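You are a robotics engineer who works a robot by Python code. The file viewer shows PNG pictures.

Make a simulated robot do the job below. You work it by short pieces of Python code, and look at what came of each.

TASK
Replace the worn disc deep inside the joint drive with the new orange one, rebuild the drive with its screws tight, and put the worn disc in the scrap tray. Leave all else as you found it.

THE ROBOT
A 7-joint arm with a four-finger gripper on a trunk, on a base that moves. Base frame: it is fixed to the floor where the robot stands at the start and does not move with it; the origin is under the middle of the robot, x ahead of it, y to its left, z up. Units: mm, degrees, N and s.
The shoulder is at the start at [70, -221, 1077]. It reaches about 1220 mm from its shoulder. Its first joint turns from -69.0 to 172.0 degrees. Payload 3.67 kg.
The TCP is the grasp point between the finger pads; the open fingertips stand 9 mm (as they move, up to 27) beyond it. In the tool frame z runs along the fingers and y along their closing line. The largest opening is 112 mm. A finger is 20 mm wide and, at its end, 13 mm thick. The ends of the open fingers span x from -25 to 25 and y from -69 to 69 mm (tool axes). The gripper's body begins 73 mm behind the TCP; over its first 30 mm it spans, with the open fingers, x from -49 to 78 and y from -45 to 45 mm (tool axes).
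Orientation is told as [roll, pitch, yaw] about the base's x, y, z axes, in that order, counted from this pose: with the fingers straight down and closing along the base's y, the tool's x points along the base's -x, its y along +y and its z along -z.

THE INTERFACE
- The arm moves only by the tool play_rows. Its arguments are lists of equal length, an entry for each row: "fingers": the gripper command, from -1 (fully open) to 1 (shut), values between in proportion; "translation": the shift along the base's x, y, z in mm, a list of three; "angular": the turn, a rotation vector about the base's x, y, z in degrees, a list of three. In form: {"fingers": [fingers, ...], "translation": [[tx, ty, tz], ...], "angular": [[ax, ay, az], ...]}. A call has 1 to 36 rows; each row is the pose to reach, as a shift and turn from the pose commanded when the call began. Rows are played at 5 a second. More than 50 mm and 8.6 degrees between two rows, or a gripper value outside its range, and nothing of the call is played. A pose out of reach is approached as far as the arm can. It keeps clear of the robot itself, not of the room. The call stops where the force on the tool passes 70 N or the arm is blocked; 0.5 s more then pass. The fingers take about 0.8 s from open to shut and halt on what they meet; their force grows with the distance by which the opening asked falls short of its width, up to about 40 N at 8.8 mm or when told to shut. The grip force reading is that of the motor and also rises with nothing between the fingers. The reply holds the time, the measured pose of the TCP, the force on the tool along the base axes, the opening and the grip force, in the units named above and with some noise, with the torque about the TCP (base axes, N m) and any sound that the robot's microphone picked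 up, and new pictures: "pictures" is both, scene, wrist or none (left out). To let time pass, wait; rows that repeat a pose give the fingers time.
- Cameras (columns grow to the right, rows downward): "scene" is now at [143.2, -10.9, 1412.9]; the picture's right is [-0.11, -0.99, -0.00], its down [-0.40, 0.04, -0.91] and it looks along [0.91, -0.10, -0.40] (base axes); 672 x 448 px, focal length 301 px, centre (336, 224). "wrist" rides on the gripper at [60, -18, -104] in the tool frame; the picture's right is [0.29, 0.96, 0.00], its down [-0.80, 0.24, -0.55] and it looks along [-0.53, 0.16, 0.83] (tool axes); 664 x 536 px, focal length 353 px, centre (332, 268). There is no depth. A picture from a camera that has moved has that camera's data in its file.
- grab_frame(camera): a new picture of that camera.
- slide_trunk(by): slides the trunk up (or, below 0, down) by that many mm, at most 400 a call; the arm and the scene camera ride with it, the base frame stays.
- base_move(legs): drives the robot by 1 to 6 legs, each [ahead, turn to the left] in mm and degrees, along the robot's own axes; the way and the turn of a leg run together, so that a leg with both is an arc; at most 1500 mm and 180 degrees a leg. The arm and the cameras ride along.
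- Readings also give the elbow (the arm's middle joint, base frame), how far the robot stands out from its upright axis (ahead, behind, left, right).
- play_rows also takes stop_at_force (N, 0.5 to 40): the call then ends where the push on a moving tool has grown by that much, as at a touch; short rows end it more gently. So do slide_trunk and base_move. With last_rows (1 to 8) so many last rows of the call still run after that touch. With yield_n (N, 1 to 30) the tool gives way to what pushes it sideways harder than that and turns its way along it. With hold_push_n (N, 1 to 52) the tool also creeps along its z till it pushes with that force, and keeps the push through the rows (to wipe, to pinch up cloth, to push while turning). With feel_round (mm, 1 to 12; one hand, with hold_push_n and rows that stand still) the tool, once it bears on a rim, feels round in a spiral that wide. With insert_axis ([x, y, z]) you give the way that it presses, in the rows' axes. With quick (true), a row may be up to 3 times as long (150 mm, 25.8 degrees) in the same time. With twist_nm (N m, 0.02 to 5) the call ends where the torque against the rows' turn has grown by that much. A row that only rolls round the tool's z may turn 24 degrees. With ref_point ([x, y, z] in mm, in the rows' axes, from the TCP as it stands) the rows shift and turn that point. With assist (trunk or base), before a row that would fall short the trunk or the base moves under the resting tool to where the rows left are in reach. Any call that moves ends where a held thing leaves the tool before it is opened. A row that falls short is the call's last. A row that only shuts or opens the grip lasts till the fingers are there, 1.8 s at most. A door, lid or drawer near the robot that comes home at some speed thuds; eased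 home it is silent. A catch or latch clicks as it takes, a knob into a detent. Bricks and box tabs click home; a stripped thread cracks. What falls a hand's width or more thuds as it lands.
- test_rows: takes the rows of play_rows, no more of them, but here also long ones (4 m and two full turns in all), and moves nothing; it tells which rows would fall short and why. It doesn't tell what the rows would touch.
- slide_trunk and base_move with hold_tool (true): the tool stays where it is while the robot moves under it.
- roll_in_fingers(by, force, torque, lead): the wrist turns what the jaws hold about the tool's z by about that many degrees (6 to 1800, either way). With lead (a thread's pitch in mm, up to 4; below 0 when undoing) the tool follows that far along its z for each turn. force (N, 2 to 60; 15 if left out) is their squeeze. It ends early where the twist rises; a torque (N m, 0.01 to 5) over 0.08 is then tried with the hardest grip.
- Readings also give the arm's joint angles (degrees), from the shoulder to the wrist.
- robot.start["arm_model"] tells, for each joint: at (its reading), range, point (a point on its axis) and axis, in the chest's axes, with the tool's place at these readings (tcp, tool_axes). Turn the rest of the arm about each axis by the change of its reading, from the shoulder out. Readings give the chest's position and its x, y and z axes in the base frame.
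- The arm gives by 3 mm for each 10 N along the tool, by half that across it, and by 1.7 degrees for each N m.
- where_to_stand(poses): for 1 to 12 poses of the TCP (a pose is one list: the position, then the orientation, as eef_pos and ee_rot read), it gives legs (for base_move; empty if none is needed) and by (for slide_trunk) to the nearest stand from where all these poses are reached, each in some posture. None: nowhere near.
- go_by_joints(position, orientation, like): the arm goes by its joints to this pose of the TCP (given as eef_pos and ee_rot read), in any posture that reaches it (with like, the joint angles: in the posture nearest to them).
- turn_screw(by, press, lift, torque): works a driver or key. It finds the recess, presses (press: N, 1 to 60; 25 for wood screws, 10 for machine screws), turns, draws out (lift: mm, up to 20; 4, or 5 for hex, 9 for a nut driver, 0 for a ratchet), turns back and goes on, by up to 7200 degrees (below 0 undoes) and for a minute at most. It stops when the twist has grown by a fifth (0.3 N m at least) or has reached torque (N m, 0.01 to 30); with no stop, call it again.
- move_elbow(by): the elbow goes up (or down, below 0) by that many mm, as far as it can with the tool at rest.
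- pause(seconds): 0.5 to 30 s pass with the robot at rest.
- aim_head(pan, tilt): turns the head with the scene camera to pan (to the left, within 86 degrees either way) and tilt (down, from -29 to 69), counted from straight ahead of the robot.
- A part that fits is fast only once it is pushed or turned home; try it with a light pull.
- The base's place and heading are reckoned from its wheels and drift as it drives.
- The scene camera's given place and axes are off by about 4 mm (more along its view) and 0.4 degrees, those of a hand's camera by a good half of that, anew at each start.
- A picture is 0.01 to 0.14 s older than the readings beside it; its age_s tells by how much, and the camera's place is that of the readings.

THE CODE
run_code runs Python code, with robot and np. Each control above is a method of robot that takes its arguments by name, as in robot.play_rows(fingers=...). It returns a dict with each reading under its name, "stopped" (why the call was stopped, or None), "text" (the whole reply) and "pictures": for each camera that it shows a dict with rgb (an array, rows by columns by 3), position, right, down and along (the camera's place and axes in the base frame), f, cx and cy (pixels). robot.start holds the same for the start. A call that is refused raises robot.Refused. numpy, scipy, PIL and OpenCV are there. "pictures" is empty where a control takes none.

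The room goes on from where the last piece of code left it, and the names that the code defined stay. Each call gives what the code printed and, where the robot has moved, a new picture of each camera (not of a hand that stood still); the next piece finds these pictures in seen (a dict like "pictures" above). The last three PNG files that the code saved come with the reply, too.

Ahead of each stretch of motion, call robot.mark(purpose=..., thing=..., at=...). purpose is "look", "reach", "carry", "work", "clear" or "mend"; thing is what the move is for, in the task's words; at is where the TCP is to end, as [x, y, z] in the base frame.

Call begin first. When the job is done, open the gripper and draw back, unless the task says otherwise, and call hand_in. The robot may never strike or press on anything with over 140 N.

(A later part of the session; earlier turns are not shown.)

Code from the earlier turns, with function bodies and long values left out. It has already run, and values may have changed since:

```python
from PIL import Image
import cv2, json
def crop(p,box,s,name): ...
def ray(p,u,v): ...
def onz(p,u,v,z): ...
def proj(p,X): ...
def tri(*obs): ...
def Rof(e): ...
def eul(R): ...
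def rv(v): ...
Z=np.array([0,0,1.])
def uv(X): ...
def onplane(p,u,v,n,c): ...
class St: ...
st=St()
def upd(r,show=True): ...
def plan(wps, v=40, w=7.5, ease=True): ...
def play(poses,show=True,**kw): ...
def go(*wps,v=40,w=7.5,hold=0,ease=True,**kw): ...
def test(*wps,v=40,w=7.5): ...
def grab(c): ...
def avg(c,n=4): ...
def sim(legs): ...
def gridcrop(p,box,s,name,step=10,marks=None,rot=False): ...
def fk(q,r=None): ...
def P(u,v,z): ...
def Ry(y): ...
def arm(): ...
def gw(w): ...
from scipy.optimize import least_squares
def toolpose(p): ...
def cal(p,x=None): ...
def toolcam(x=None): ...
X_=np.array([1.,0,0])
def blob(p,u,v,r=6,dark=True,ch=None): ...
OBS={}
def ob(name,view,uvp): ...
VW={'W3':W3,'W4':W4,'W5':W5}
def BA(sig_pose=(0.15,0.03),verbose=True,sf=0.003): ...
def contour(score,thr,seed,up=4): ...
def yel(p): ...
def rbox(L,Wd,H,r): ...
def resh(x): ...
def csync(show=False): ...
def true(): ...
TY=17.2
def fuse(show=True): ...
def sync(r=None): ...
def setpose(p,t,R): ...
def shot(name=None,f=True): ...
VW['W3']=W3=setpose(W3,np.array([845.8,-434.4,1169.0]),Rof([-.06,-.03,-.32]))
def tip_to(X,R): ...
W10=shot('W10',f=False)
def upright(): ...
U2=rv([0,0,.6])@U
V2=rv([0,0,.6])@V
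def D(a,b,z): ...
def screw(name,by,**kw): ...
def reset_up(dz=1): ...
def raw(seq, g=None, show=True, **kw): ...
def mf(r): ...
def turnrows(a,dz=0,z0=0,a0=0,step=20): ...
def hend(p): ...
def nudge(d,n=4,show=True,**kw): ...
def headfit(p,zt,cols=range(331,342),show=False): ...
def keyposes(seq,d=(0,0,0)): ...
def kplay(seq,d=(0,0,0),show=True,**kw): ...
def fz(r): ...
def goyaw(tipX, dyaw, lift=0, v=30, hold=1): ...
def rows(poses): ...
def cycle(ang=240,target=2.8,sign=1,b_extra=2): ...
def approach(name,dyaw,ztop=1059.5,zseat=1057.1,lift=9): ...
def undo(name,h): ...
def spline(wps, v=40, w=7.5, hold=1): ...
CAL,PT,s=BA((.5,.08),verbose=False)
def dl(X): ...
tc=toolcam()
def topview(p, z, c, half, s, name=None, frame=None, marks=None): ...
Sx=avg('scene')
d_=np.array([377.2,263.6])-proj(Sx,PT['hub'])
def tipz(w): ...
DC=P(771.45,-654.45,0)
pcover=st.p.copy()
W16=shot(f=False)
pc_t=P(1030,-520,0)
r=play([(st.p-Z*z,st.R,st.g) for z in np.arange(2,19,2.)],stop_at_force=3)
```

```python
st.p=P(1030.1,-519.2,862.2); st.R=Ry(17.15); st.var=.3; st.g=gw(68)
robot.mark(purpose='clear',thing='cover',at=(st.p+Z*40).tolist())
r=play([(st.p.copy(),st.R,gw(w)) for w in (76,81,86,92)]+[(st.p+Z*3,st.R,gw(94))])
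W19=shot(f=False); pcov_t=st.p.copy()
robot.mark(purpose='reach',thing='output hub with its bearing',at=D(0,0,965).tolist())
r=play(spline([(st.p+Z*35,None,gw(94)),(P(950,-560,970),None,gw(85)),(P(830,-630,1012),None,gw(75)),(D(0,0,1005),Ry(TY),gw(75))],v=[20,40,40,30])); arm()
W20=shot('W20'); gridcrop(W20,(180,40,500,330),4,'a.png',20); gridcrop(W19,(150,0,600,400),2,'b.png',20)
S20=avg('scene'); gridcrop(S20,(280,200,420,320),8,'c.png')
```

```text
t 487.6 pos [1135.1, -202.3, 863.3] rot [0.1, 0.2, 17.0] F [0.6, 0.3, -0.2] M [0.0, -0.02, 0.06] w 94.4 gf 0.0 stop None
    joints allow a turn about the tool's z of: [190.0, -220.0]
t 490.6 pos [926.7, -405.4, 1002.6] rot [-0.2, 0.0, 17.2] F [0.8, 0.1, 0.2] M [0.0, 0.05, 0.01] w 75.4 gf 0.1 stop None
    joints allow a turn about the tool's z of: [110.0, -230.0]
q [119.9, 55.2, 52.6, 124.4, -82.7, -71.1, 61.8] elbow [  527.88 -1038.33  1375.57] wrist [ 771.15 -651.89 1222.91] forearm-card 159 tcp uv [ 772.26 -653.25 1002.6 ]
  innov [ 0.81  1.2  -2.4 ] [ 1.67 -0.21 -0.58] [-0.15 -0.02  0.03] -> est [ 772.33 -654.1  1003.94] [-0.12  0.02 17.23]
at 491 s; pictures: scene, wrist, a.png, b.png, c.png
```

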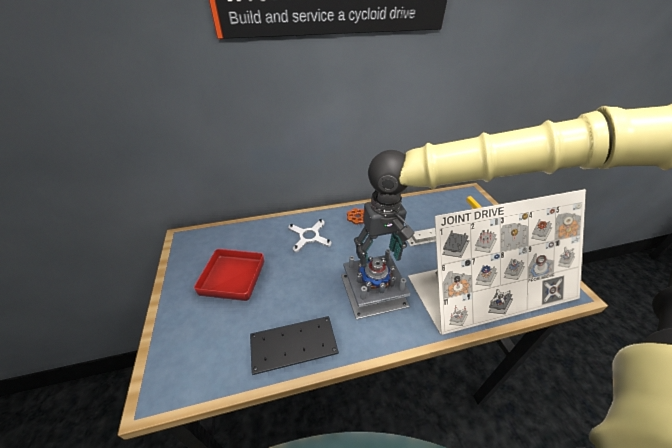

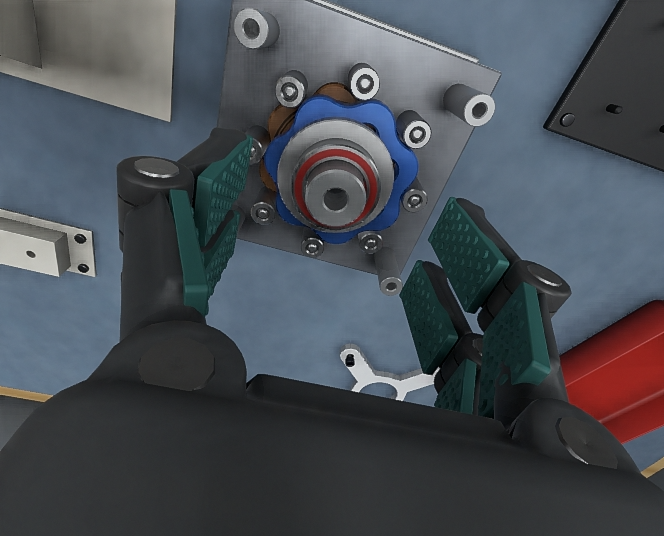

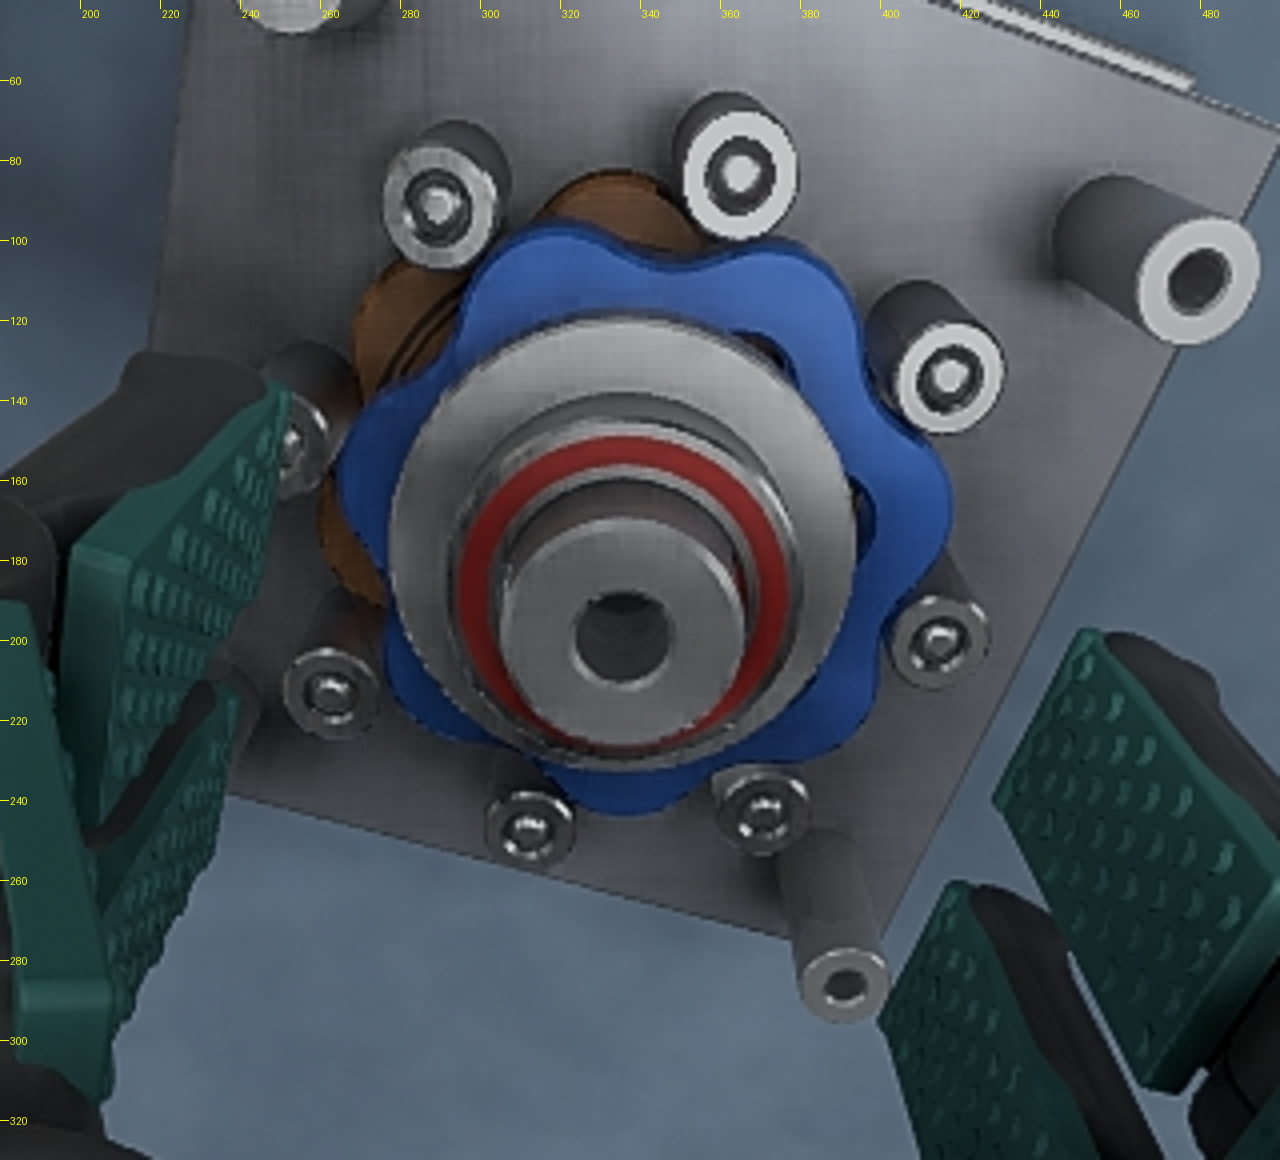

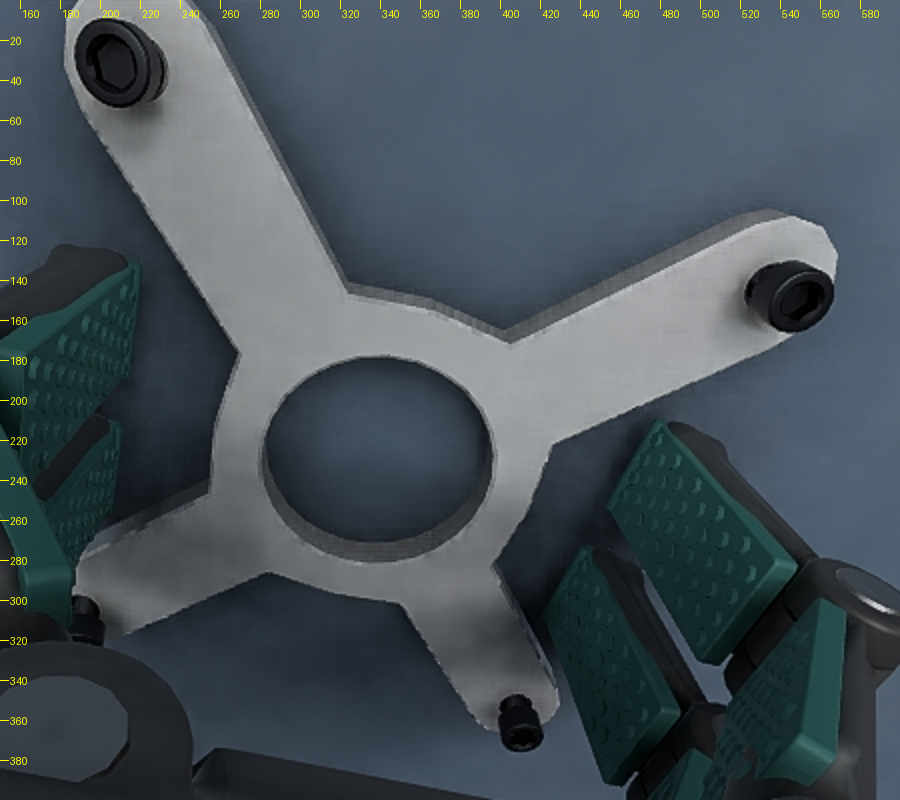

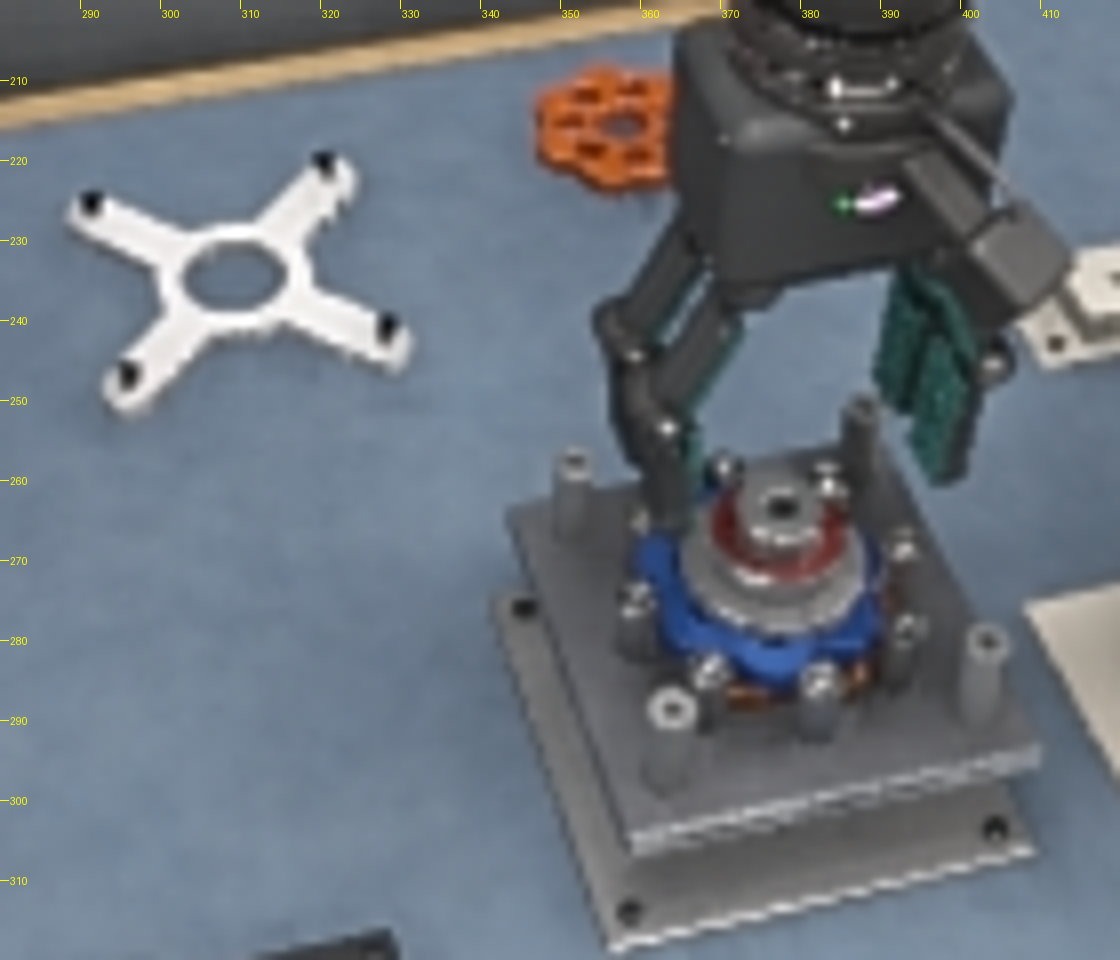

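```python
for k,a in dict(rN=(365,83.6),rNL=(417.5,134.3),rL=(415,200.5),rFL=(371,243.5),rF=(312.4,247.3),rFR=(262.7,213.3),rNR=(289.7,91.7),hub=(335.7,199.7),pNL=(479.5,110.3),pFL=(391.3,286.3)).items(): ob(k,'W20',a)
ob('plNL','W20',(501,73))
CAL,PT,s=BA((.5,.08),verbose=False); print(CAL,s.cost,len(s.fun))
c20=cal(W20)
for k in('rN','rNL','rL','rFL','rF','rFR','rNR'): X=dl(onz(c20,*OBS[k]['W20'],923.5)); print(k,X,np.hypot(*X[:2]),np.degrees(np.arctan2(X[1],X[0])))
for k in('pNL','pFL'): print(k,dl(onz(c20,*OBS[k]['W20'],934)))
print('hub',dl(onz(c20,*OBS['hub']['W20'],953.6)))
def circ(a,b,r,n=72): t=np.linspace(0,2*np.pi,n,endpoint=False); return np.c_[a+r*np.cos(t),b+r*np.sin(t)]
def C3(a,b,r,z,n=72): return np.array([D(x,y,z) for x,y in circ(a,b,r,n)])
gridcrop(W20,(240,60,440,280),6,'a.png',20,marks=[proj(c20,C3(0,0,13,953.6)),proj(c20,C3(0,0,21,942)),proj(c20,C3(0,0,29,928)),proj(c20,C3(-46.2,0,6.5,923.5,30)),proj(c20,C3(-46.2,0,6.5,896.5,30))])
topview(c20,918,DC,60,8,'b.png');
```

```text
[ 2.1  -1.91  0.    0.09 -0.26 -0.07  0.  ] 56.7080327792231 344
rN [-45.91   0.37 923.5 ] 45.908260179765676 179.54307540050095
rNL [-32.17  33.2  923.5 ] 46.2308083164875 134.1003018330543
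rL [  0.73  46.65 923.5 ] 46.659507760707754 89.1076904161603
rFL [ 33.73  32.82 923.5 ] 47.0611767934386 44.21138901399926
rF [ 46.55  -0.16 923.5 ] 46.54873620358891 -0.19819665864980943
rFR [ 33.11 -33.1  923.5 ] 46.81770278081308 -44.986635741658105
rNR [-32.43 -32.44 923.5 ] 45.867432202840845 -134.99420342854103
pNL [-51.65  52.82 934.  ]
pFL [ 53.09  52.26 934.  ]
hub [  0.99   0.42 953.6 ]
at 491 s; pictures: a.png, b.png
```

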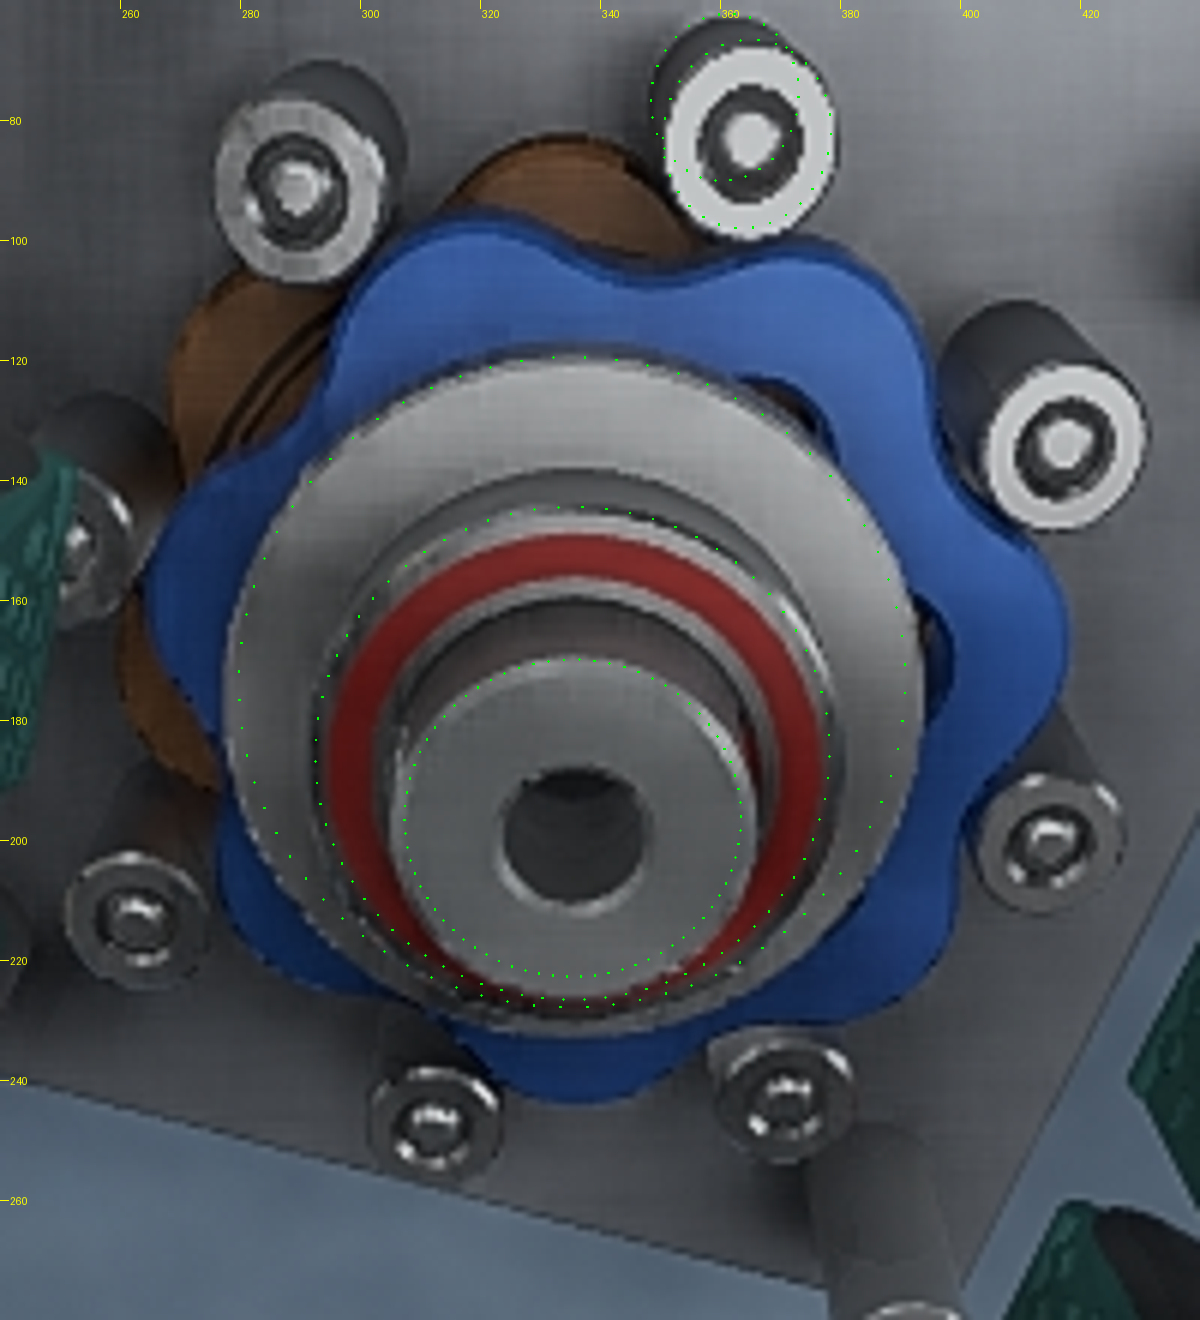

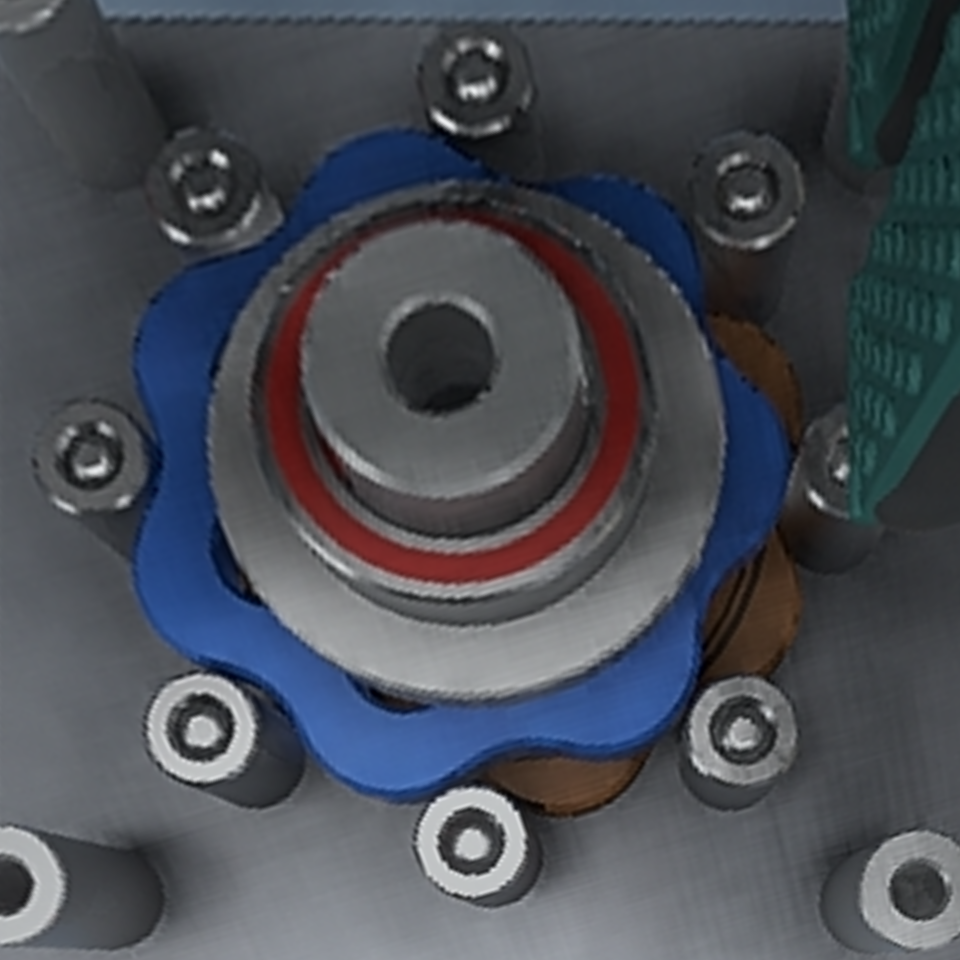

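```python
phub=D(.5,.2,971.3)
r=go((phub,Ry(TY),gw(40)),v=12,hold=0)
r=play([(st.p.copy(),st.R,1.)]); phub=st.p.copy()
W21=shot(f=False)
if r['grasp_force']>20:
    robot.mark(purpose='carry',thing='output hub with its bearing',at=P(915,-650,914).tolist())
    r=play([(phub+Z*z,st.R,st.g) for z in (1,2.5,5,8,12,16,20,25,30,35,40,44,44)],stop_at_force=10)
W22=shot(f=False); gridcrop(W22,(200,40,500,330),4,'a.png',20);S22=avg('scene'); gridcrop(S22,(335,220,420,320),10,'c.png')
```

```text
t 491.5 pos [926.3, -407.3, 973.0] rot [-0.1, 0.1, 17.2] F [0.4, -0.1, 3.5] M [0.1, 0.01, 0.0] w 40.1 gf 0.9 stop None
    joints allow a turn about the tool's z of: [110.0, -230.0]
t 492.1 pos [926.4, -406.4, 972.2] rot [0.0, 0.0, 17.2] F [-0.5, 0.3, 6.0] M [0.03, -0.03, -0.01] w 26.0 gf 40.0 stop None
    mean force: [-0.09, 0.41, 5.25] | joints allow a turn about the tool's z of: [110.0, -230.0]
t 495.0 pos [927.2, -407.7, 1014.7] rot [0.0, 0.1, 17.2] F [-0.2, -0.6, -1.7] M [0.03, 0.01, 0.0] w 26.0 gf 40.0 stop None
    joints allow a turn about the tool's z of: [110.0, -230.0]
at 495 s; pictures: scene, wrist, a.png, c.png
```

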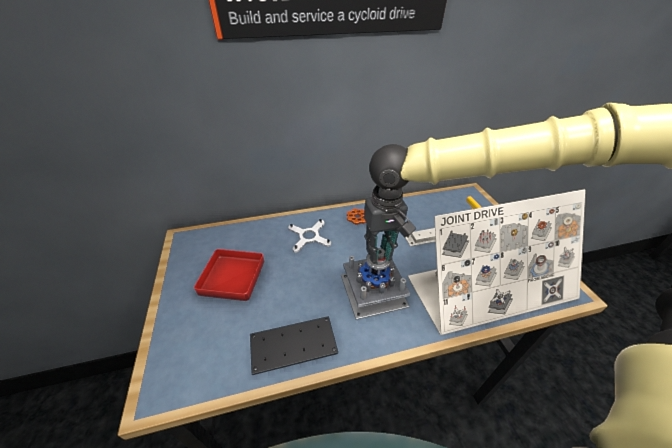

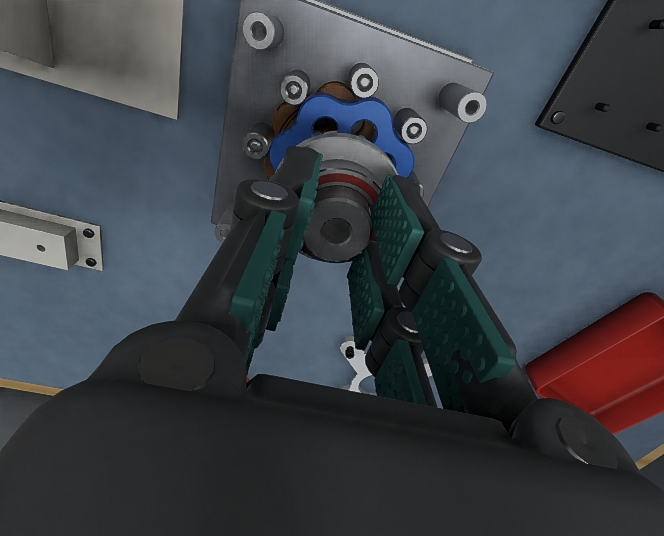

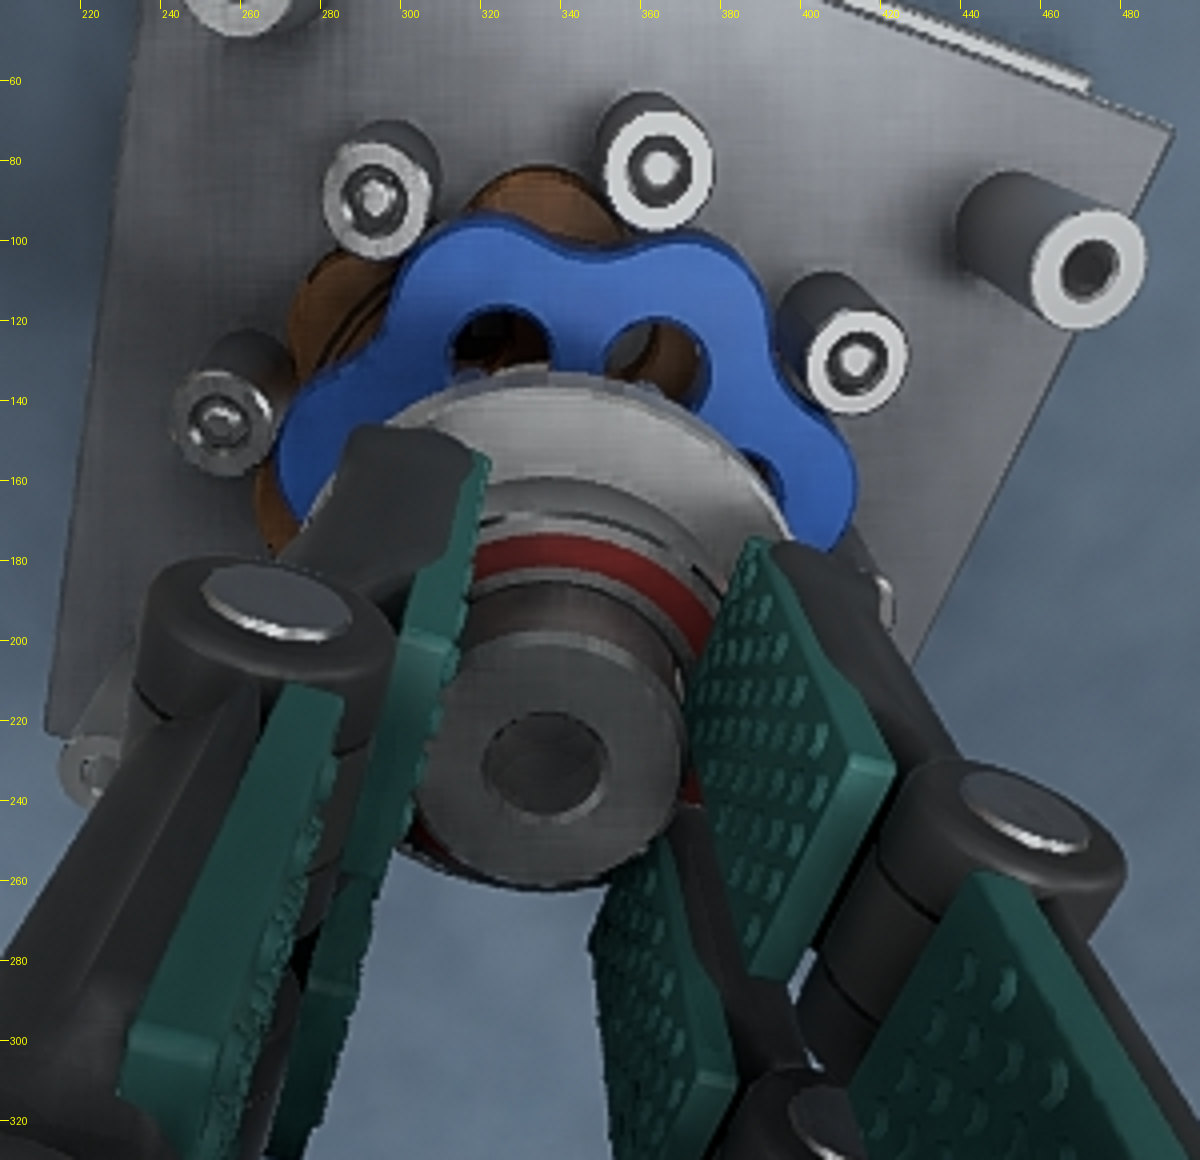

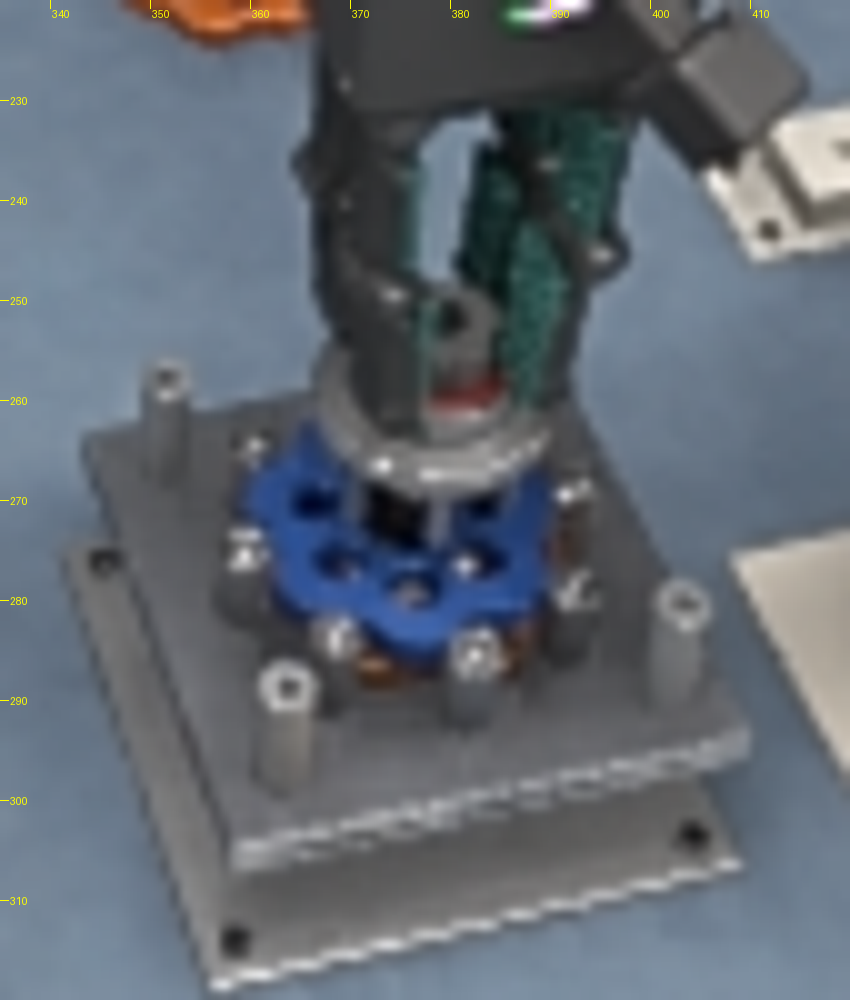

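```python
def setdown(zexp,margin=6,f=3,step=1.5,extra=5):
    # lower from just above until touch; keeps the filtered xy
    p0=st.p.copy();R=st.R.copy(); zs=np.arange(p0[2]-step,zexp-extra,-step)
    r=play([(np.r_[p0[:2],z],R,st.g) for z in zs],stop_at_force=f,show=False)
    if r['stopped']: st.p=np.r_[p0[:2],st.p[2]]; st.R=R; st.var=.3; st.rvar=.004; st.lastp=st.p.copy()
    print('touch' if r['stopped'] else 'NO TOUCH',uv(st.p),'F',r['contact_force'],'w',r['width'],r.get('sound','')); return r
phub_t=P(915,-650,0)
r=play(spline([(st.p+Z*12,None,None),(P(850,-652,1020),None,None),(P(908,-650,975),None,None),(phub_t+Z*922,None,None)],v=[12,30,25,18],hold=0)); fuse()
r=setdown(915); phub_t=st.p.copy(); W23=shot(f=False)
if r['stopped']:
    robot.mark(purpose='clear',thing='output hub',at=(st.p+Z*30).tolist())
    r=play([(st.p.copy(),st.R,gw(42))],show=False); W24=shot(f=False)
    robot.mark(purpose='reach',thing='blue disc',at=D(0,0,985).tolist())
    r=play(spline([(st.p+Z*30,None,gw(45)),(P(870,-652,990),None,gw(80)),(D(0,0,985),Ry(TY),gw(104))],v=[15,25,25])); arm()
    W25=shot('W25'); gridcrop(W25,(200,40,500,330),4,'a.png',20); topview(cal(W25),918,DC,60,8,'b.png')
```

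```text
t 497.6 pos [1060.9, -361.8, 920.6] rot [0.0, 0.1, 17.2] F [-0.3, 0.6, -2.7] M [-0.02, -0.01, -0.01] w 26.0 gf 40.4 stop None
    joints allow a turn about the tool's z of: [120.0, -220.0]
  innov [-1.68  0.19 -1.4 ] [-1.61 -0.09  0.38] [-0.06  0.14  0.09] -> est [ 914.14 -649.97  921.73] [-0.01  0.07 17.24]
NO TOUCH [ 914.14 -649.97  911.23] F [0.4, -0.4, -2.0] w 26.0
at 499 s; pictures: scene, wrist
```

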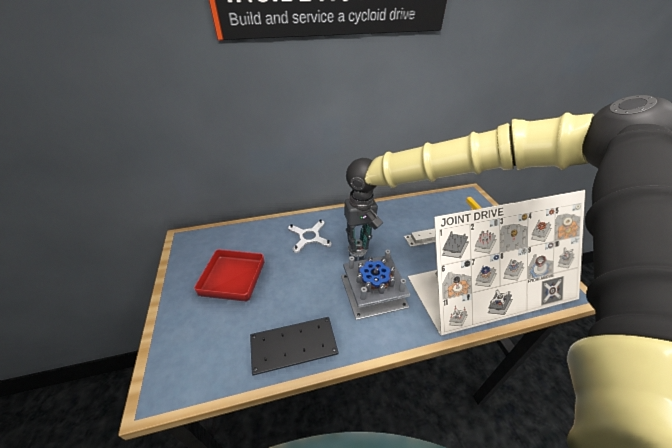

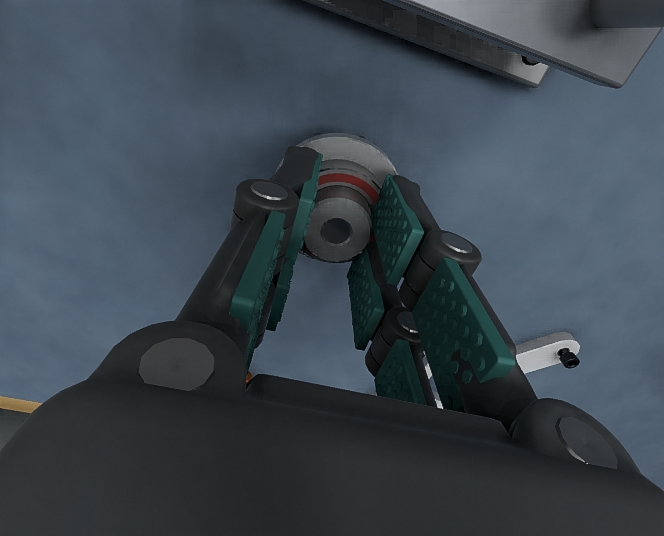

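```python
r=setdown(905); phub_t=st.p.copy(); W23=shot(f=False)
if r['stopped']:
    robot.mark(purpose='clear',thing='output hub',at=(st.p+Z*30).tolist())
    r=play([(st.p.copy(),st.R,gw(42))],show=False); W24=shot(f=False)
    robot.mark(purpose='reach',thing='blue disc',at=D(0,0,985).tolist())
    r=play(spline([(st.p+Z*30,None,gw(45)),(P(870,-652,990),None,gw(80)),(D(0,0,985),Ry(TY),gw(104))],v=[15,25,25])); arm()
    W25=shot('W25'); gridcrop(W25,(200,40,500,330),4,'a.png',20); topview(cal(W25),918,DC,60,8,'b.png')
```

```text
touch [ 914.14 -649.97  912.5 ] F [0.7, 0.1, -1.0] w 26.0 
t 503.5 pos [926.6, -407.1, 983.0] rot [0.2, -0.2, 17.3] F [0.0, -0.7, -0.5] M [-0.02, 0.02, 0.01] w 103.1 gf 0.0 stop None
    joints allow a turn about the tool's z of: [110.0, -230.0]
q [118.1, 55.2, 51.6, 124.5, -85.1, -68.9, 62.3] elbow [  533.98 -1040.42  1372.21] wrist [ 771.02 -656.05 1205.28] forearm-card 143 tcp uv [ 771.68 -654.85  983.  ]
  innov [ 0.23 -0.4  -2.  ] [ 0.18 -0.11 -0.5 ] [ 0.32 -0.21  0.18] -> est [ 771.57 -654.6   984.28] [ 0.1  -0.12 17.27]
at 504 s; pictures: scene, wrist, a.png, b.png
```

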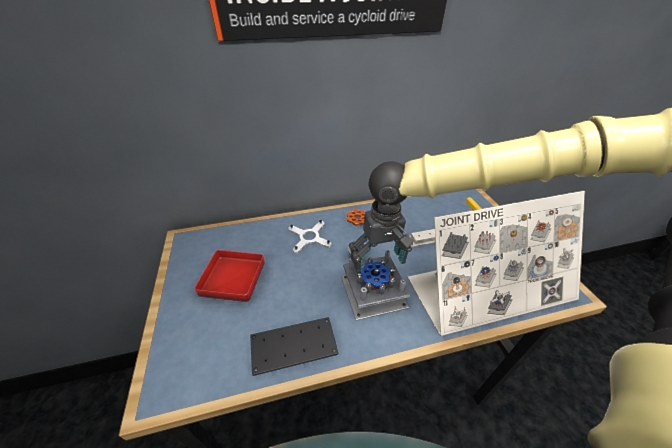

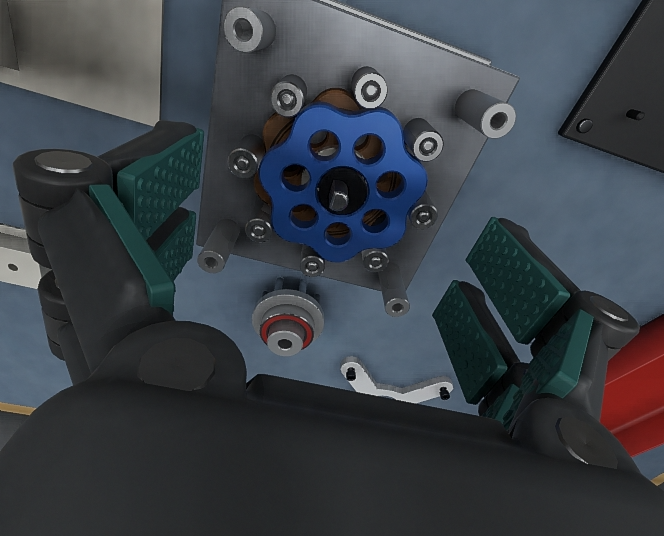

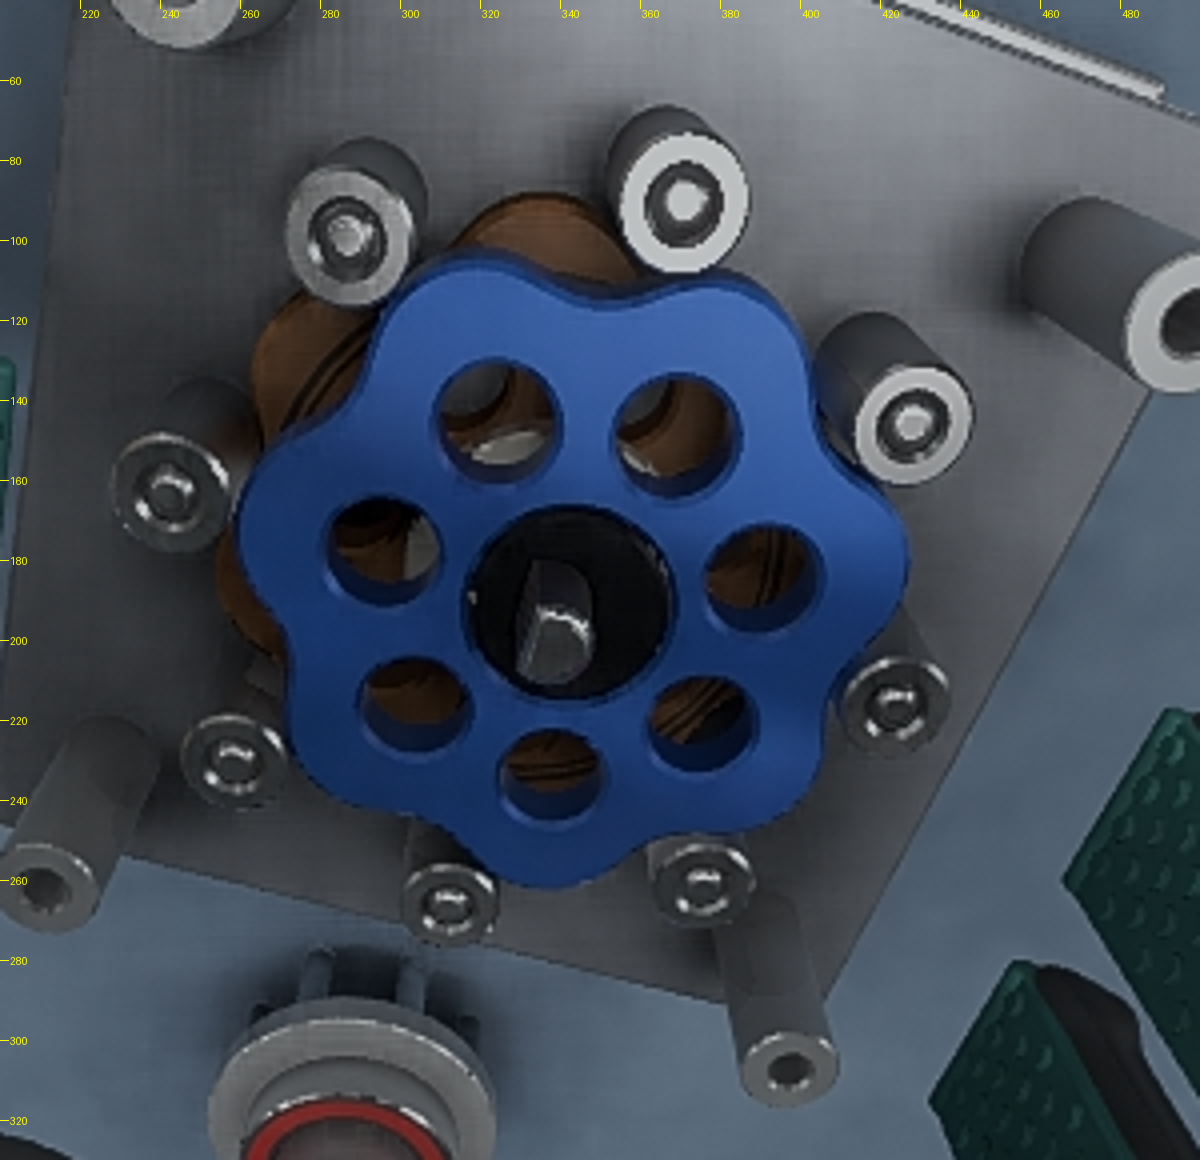

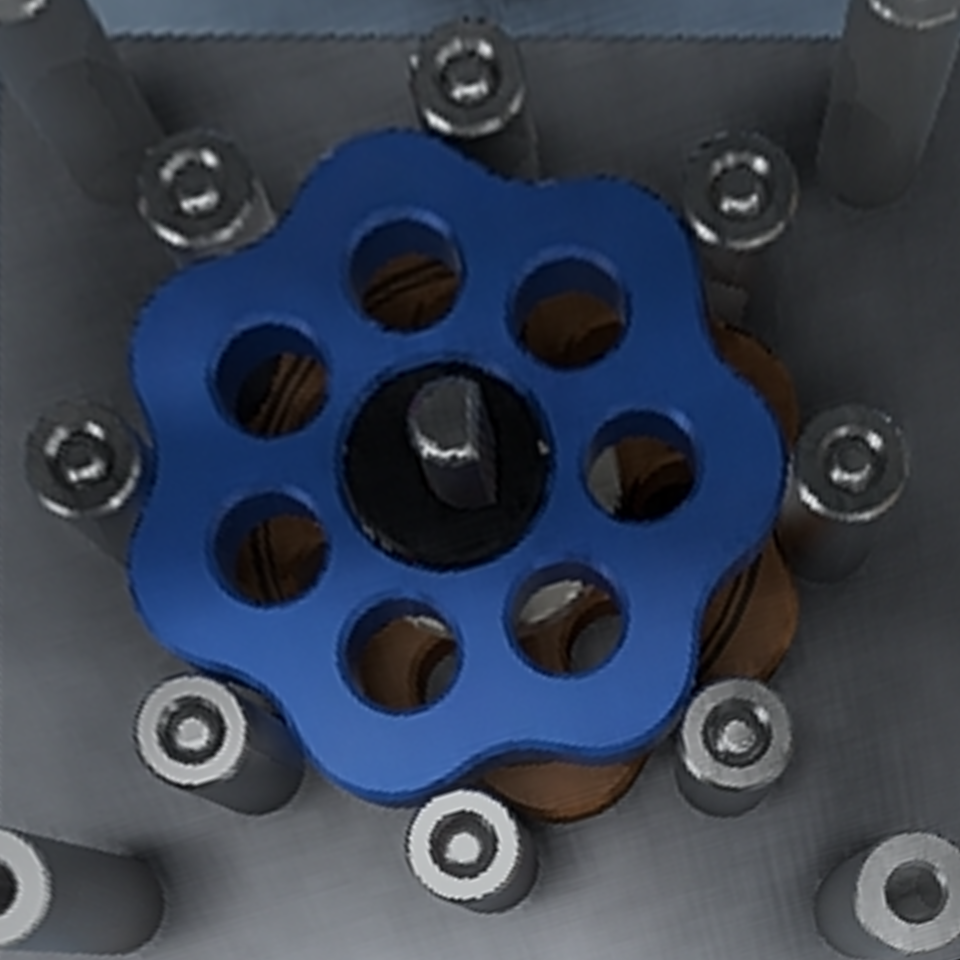

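```python
from scipy.ndimage import map_coordinates, gaussian_filter
def cyc(R,rr,e,n=280,N=8):
    # cycloid disc outline, a lobe along +x
    t=np.linspace(0,2*np.pi,n,endpoint=False)
    x=R*np.cos(t)+e*np.cos(N*t); y=R*np.sin(t)+e*np.sin(N*t)
    dx=-R*np.sin(t)-e*N*np.sin(N*t); dy=R*np.cos(t)+e*N*np.cos(N*t); L=np.hypot(dx,dy)
    return np.c_[x-rr*dy/L,y+rr*dx/L]
def rot2(p,a): a=np.radians(a); return p@np.array([[np.cos(a),np.sin(a)],[-np.sin(a),np.cos(a)]])
def DD(ab,z): ab=np.atleast_2d(ab); return DC+ab[:,:1]*U2+ab[:,1:2]*V2+Z*np.reshape(z,(-1,1))
def edgesnap(p,X,score,rng=3.,sign=0,closed=True):
    # for a 3D contour: image normals and the offsets to the strongest edge
    q=proj(p,X); t=np.roll(q,-1,0)-np.roll(q,1,0) if closed else np.gradient(q,axis=0)
    n=np.c_[t[:,1],-t[:,0]]; n/=np.linalg.norm(n,axis=1)[:,None]+1e-9
    if closed and ((q-q.mean(0))*n).sum()<0: n=-n
    s=np.arange(-rng-.5,rng+.51,.25); S=q[:,None]+s[None,:,None]*n[:,None]
    v=map_coordinates(score,[S[...,1]-.5,S[...,0]-.5],order=1,mode='nearest'); g=(v[:,4:]-v[:,:-4]); s=s[2:-2]
    g=np.abs(g) if sign==0 else g*sign
    i=g.argmax(1); mx=g.max(1); w=np.clip(g-.6*mx[:,None],0,None)*(np.abs(s[None]-s[i][:,None])<1.6); off=(w*s).sum(1)/(w.sum(1)+1e-9)
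    ins=(q[:,0]>2)&(q[:,0]<661)&(q[:,1]>2)&(q[:,1]<533)
    return q+off[:,None]*n,n,mx*ins
def fitmodel(fn,x0,prior,rngs=(4,2.5,1.5),thr=8,fs=.5):
    # fn(x) -> list of (cam, contour3D, score, sign, mask or None)
    x=np.array(x0,float); prior=np.array(prior,float); x0=x.copy()
    for rg in rngs:
        T=[]
        for p,X,sc,sg,m in fn(x):
            q,n,mx=edgesnap(p,X,sc,rg,sg); k=(mx>thr)&(True if m is None else m); T.append((q,n,k))
        def res(x): return np.r_[np.concatenate([(((proj(c[0],c[1])-q)*n).sum(1))[k] for c,(q,n,k) in zip(fn(x),T)]),(x-x0)/prior*.5]
        s=least_squares(res,x,loss='cauchy',f_scale=fs); x=s.x
    fitmodel.info=(len(s.fun),float(np.median(np.abs(s.fun))))
    return x
def gray(p): return gaussian_filter(p['rgb'].astype(float).mean(2),.5)
def blue(p): a=p['rgb'].astype(float); return gaussian_filter(a[...,2]-a[...,0],.5)
def shifted(p,d):
    q=dict(p); q['position']=p['position']+np.array(d); return q
for k,a in dict(rN=(371.2,90.5),rNL=(428.3,145.8),rL=(424,216.3),rFL=(375.8,261.5),rF=(312.5,266.6),rFR=(259,230.3),rR=(242.7,163.2),rNR=(287,99),pNL=(498.3,120.8),pFL=(397.3,307.3),pFR=(210.7,262),pNR=(244,29.5)).items(): ob(k,'W25',a)
ob('plNL','W25',(519.3,78.7))
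VW['W22']=W22
for k,a in dict(rN=(365,81.7),rNL=(414.2,130),rR=(255.5,145.7),rNR=(293.8,90),pNL=(472.5,107)).items(): ob(k,'W22',a)
ob('plNL','W22',(493.7,72.7))
CAL,PT,s=BA((.5,.08),verbose=False); print(CAL,s.cost,len(s.fun))
for k in PT:
    if k[0] in 'rp' and k[:2] not in('rb','pg'): print(k,dl(PT[k]))
c25=cal(W25)
for z in (918,920,922):
    def fn(x):
        o=[(c25,DD(rot2(cyc(x[3],x[4],x[5]),x[2])+x[:2],z),blue(W25),-1,None)]
        return o
    x=fitmodel(fn,[0,3,-88,46.2,6.8,3],[5,5,9,.3,1,1]); print(z,x,fitmodel.info)
gridcrop(W25,(220,60,460,300),5,'a.png',20,marks=[proj(c25,fn(x)[0][1])])
```

```text
[ 2.08 -1.96  0.01  0.08 -0.26 -0.08  0.  ] 67.00745358054745 402
plNL [-69.03  69.47 897.52]
rN [-46.3    0.3  924.35]
rR [ -0.38 -46.03 924.08]
rL [ -0.34  45.89 924.82]
rF [ 46.72  -0.02 923.14]
rNL [-32.75  32.63 925.03]
rFL [ 34.99  33.73 920.15]
rFR [ 32.86 -32.86 923.07]
rNR [-31.51 -32.96 915.77]
pNL [-51.92  52.48 934.46]
pFL [ 54.57  53.33 931.05]
918 [  1.82   4.14 -90.45  47.62   8.03   3.04] (286, 0.1383312367452822)
920 [  1.07   3.86 -90.45  46.99   7.87   3.01] (286, 0.1358442923244365)
922 [  0.32   3.57 -90.45  46.38   7.73   2.98] (286, 0.1427193803782037)
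at 504 s; pictures: a.png
```

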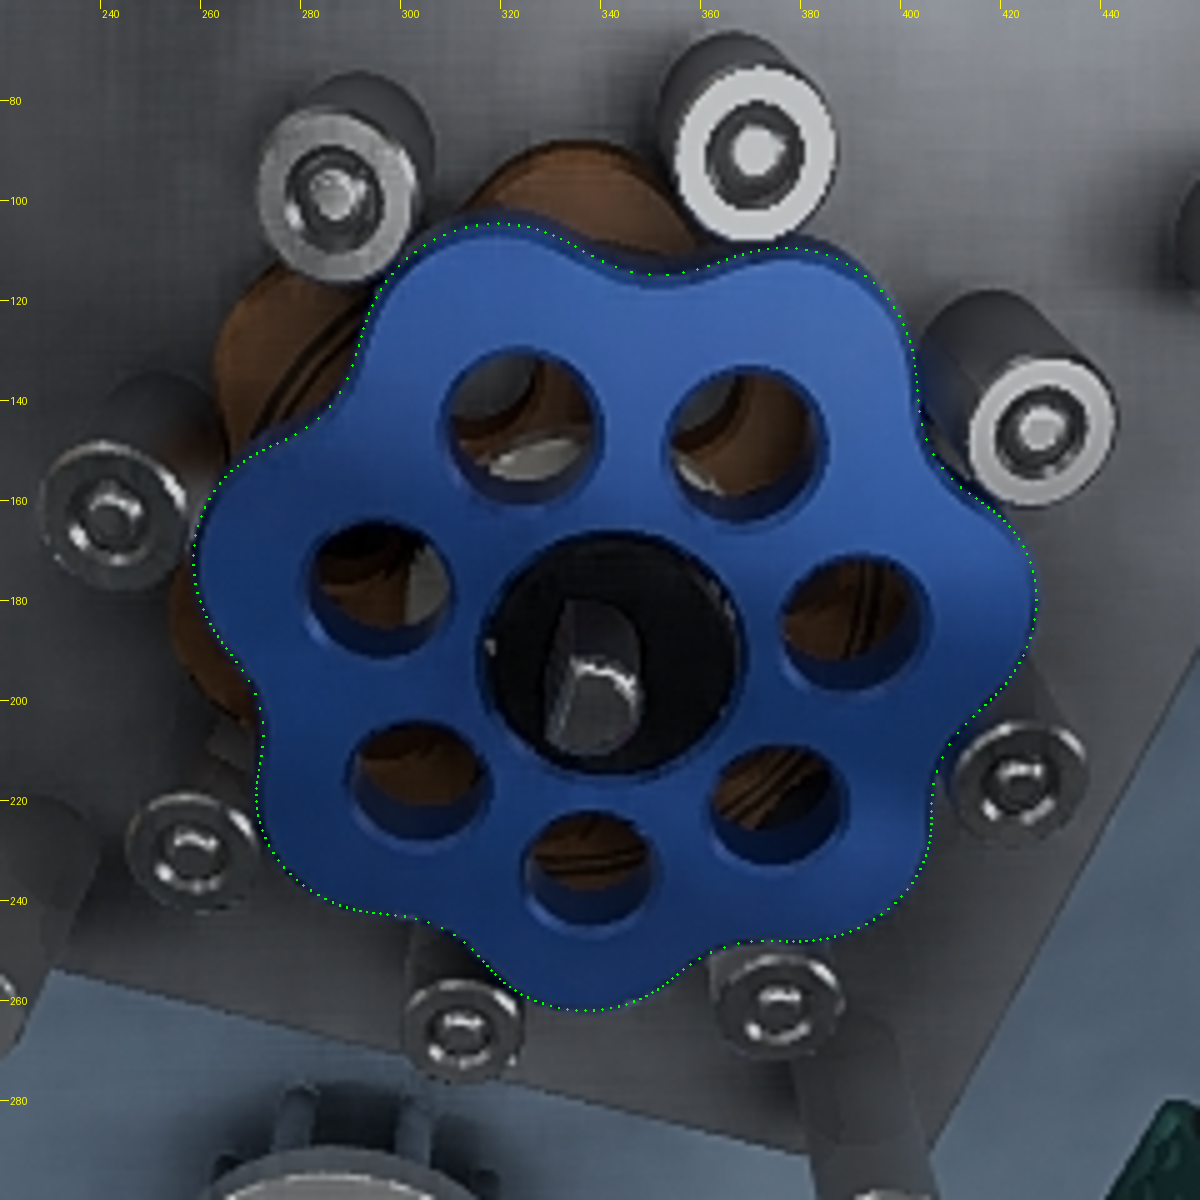

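```python
RA={'rF':0,'rFL':45,'rL':90,'rNL':135,'rN':180,'rNR':225,'rR':270,'rFR':315}
PA={'pFL':45,'pNL':135,'pNR':225,'pFR':315}
def pol(r,a): return np.array([r*np.cos(np.radians(a)),r*np.sin(np.radians(a))])
# joint fit of the drive's model to the hand-picked centres
vs=[v for v in VW if any(v in OBS.get(k,{}) for k in list(RA)+list(PA))]
def resd(x):
    a0,b0,yaw,Rr,zr,Rp,zp=x[:7]; o=[]
    for i,v in enumerate(vs):
        c=shifted(cal(VW[v]),x[7+3*i:10+3*i])
        for k,a in list(RA.items())+list(PA.items()):
            if v in OBS.get(k,{}):
                X=DD(pol(Rr if k[0]=='r' else Rp,a+yaw)+[a0,b0],zr if k[0]=='r' else zp)[0]
                o+=list((proj(c,X)-OBS[k][v])/.4)
    return np.r_[o,x[7:]/.5]
s=least_squares(resd,np.r_[0,0,0,46,924,74,934,np.zeros(3*len(vs))],loss='soft_l1'); print(s.x[:7],np.sqrt(np.diag(np.linalg.inv(s.jac.T@s.jac)))[:7],np.std(s.fun)); 
OFF={v:s.x[7+3*i:10+3*i] for i,v in enumerate(vs)}; print({v:uv(o) for v,o in OFF.items()}); DM=s.x[:7]
gridcrop(W3,(450,20,664,140),6,'a.png')
gridcrop(W25,(540,40,664,180),7,'b.png')
gridcrop(W10,(0,20,130,180),7,'c.png')
```

```text
[ -0.29   0.09  -0.3   46.05 924.56  73.52 934.93] [0.37 0.28 0.05 0.24 1.07 0.41 1.04] 0.65462098714125
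{'W3': array([ 0.36, -0.07,  0.14]), 'W10': array([0.34, 0.27, 0.36]), 'W11': array([-0.51, -0.18,  0.09]), 'W9': array([0.37, 0.48, 0.18]), 'W14': array([-0.49,  0.83, -0.09]), 'W20': array([-0.32,  0.09, -0.38]), 'W25': array([ 0.25, -0.68, -0.47]), 'W22': array([-0.31, -0.93,  0.05])}
at 504 s; pictures: a.png, b.png, c.png
```

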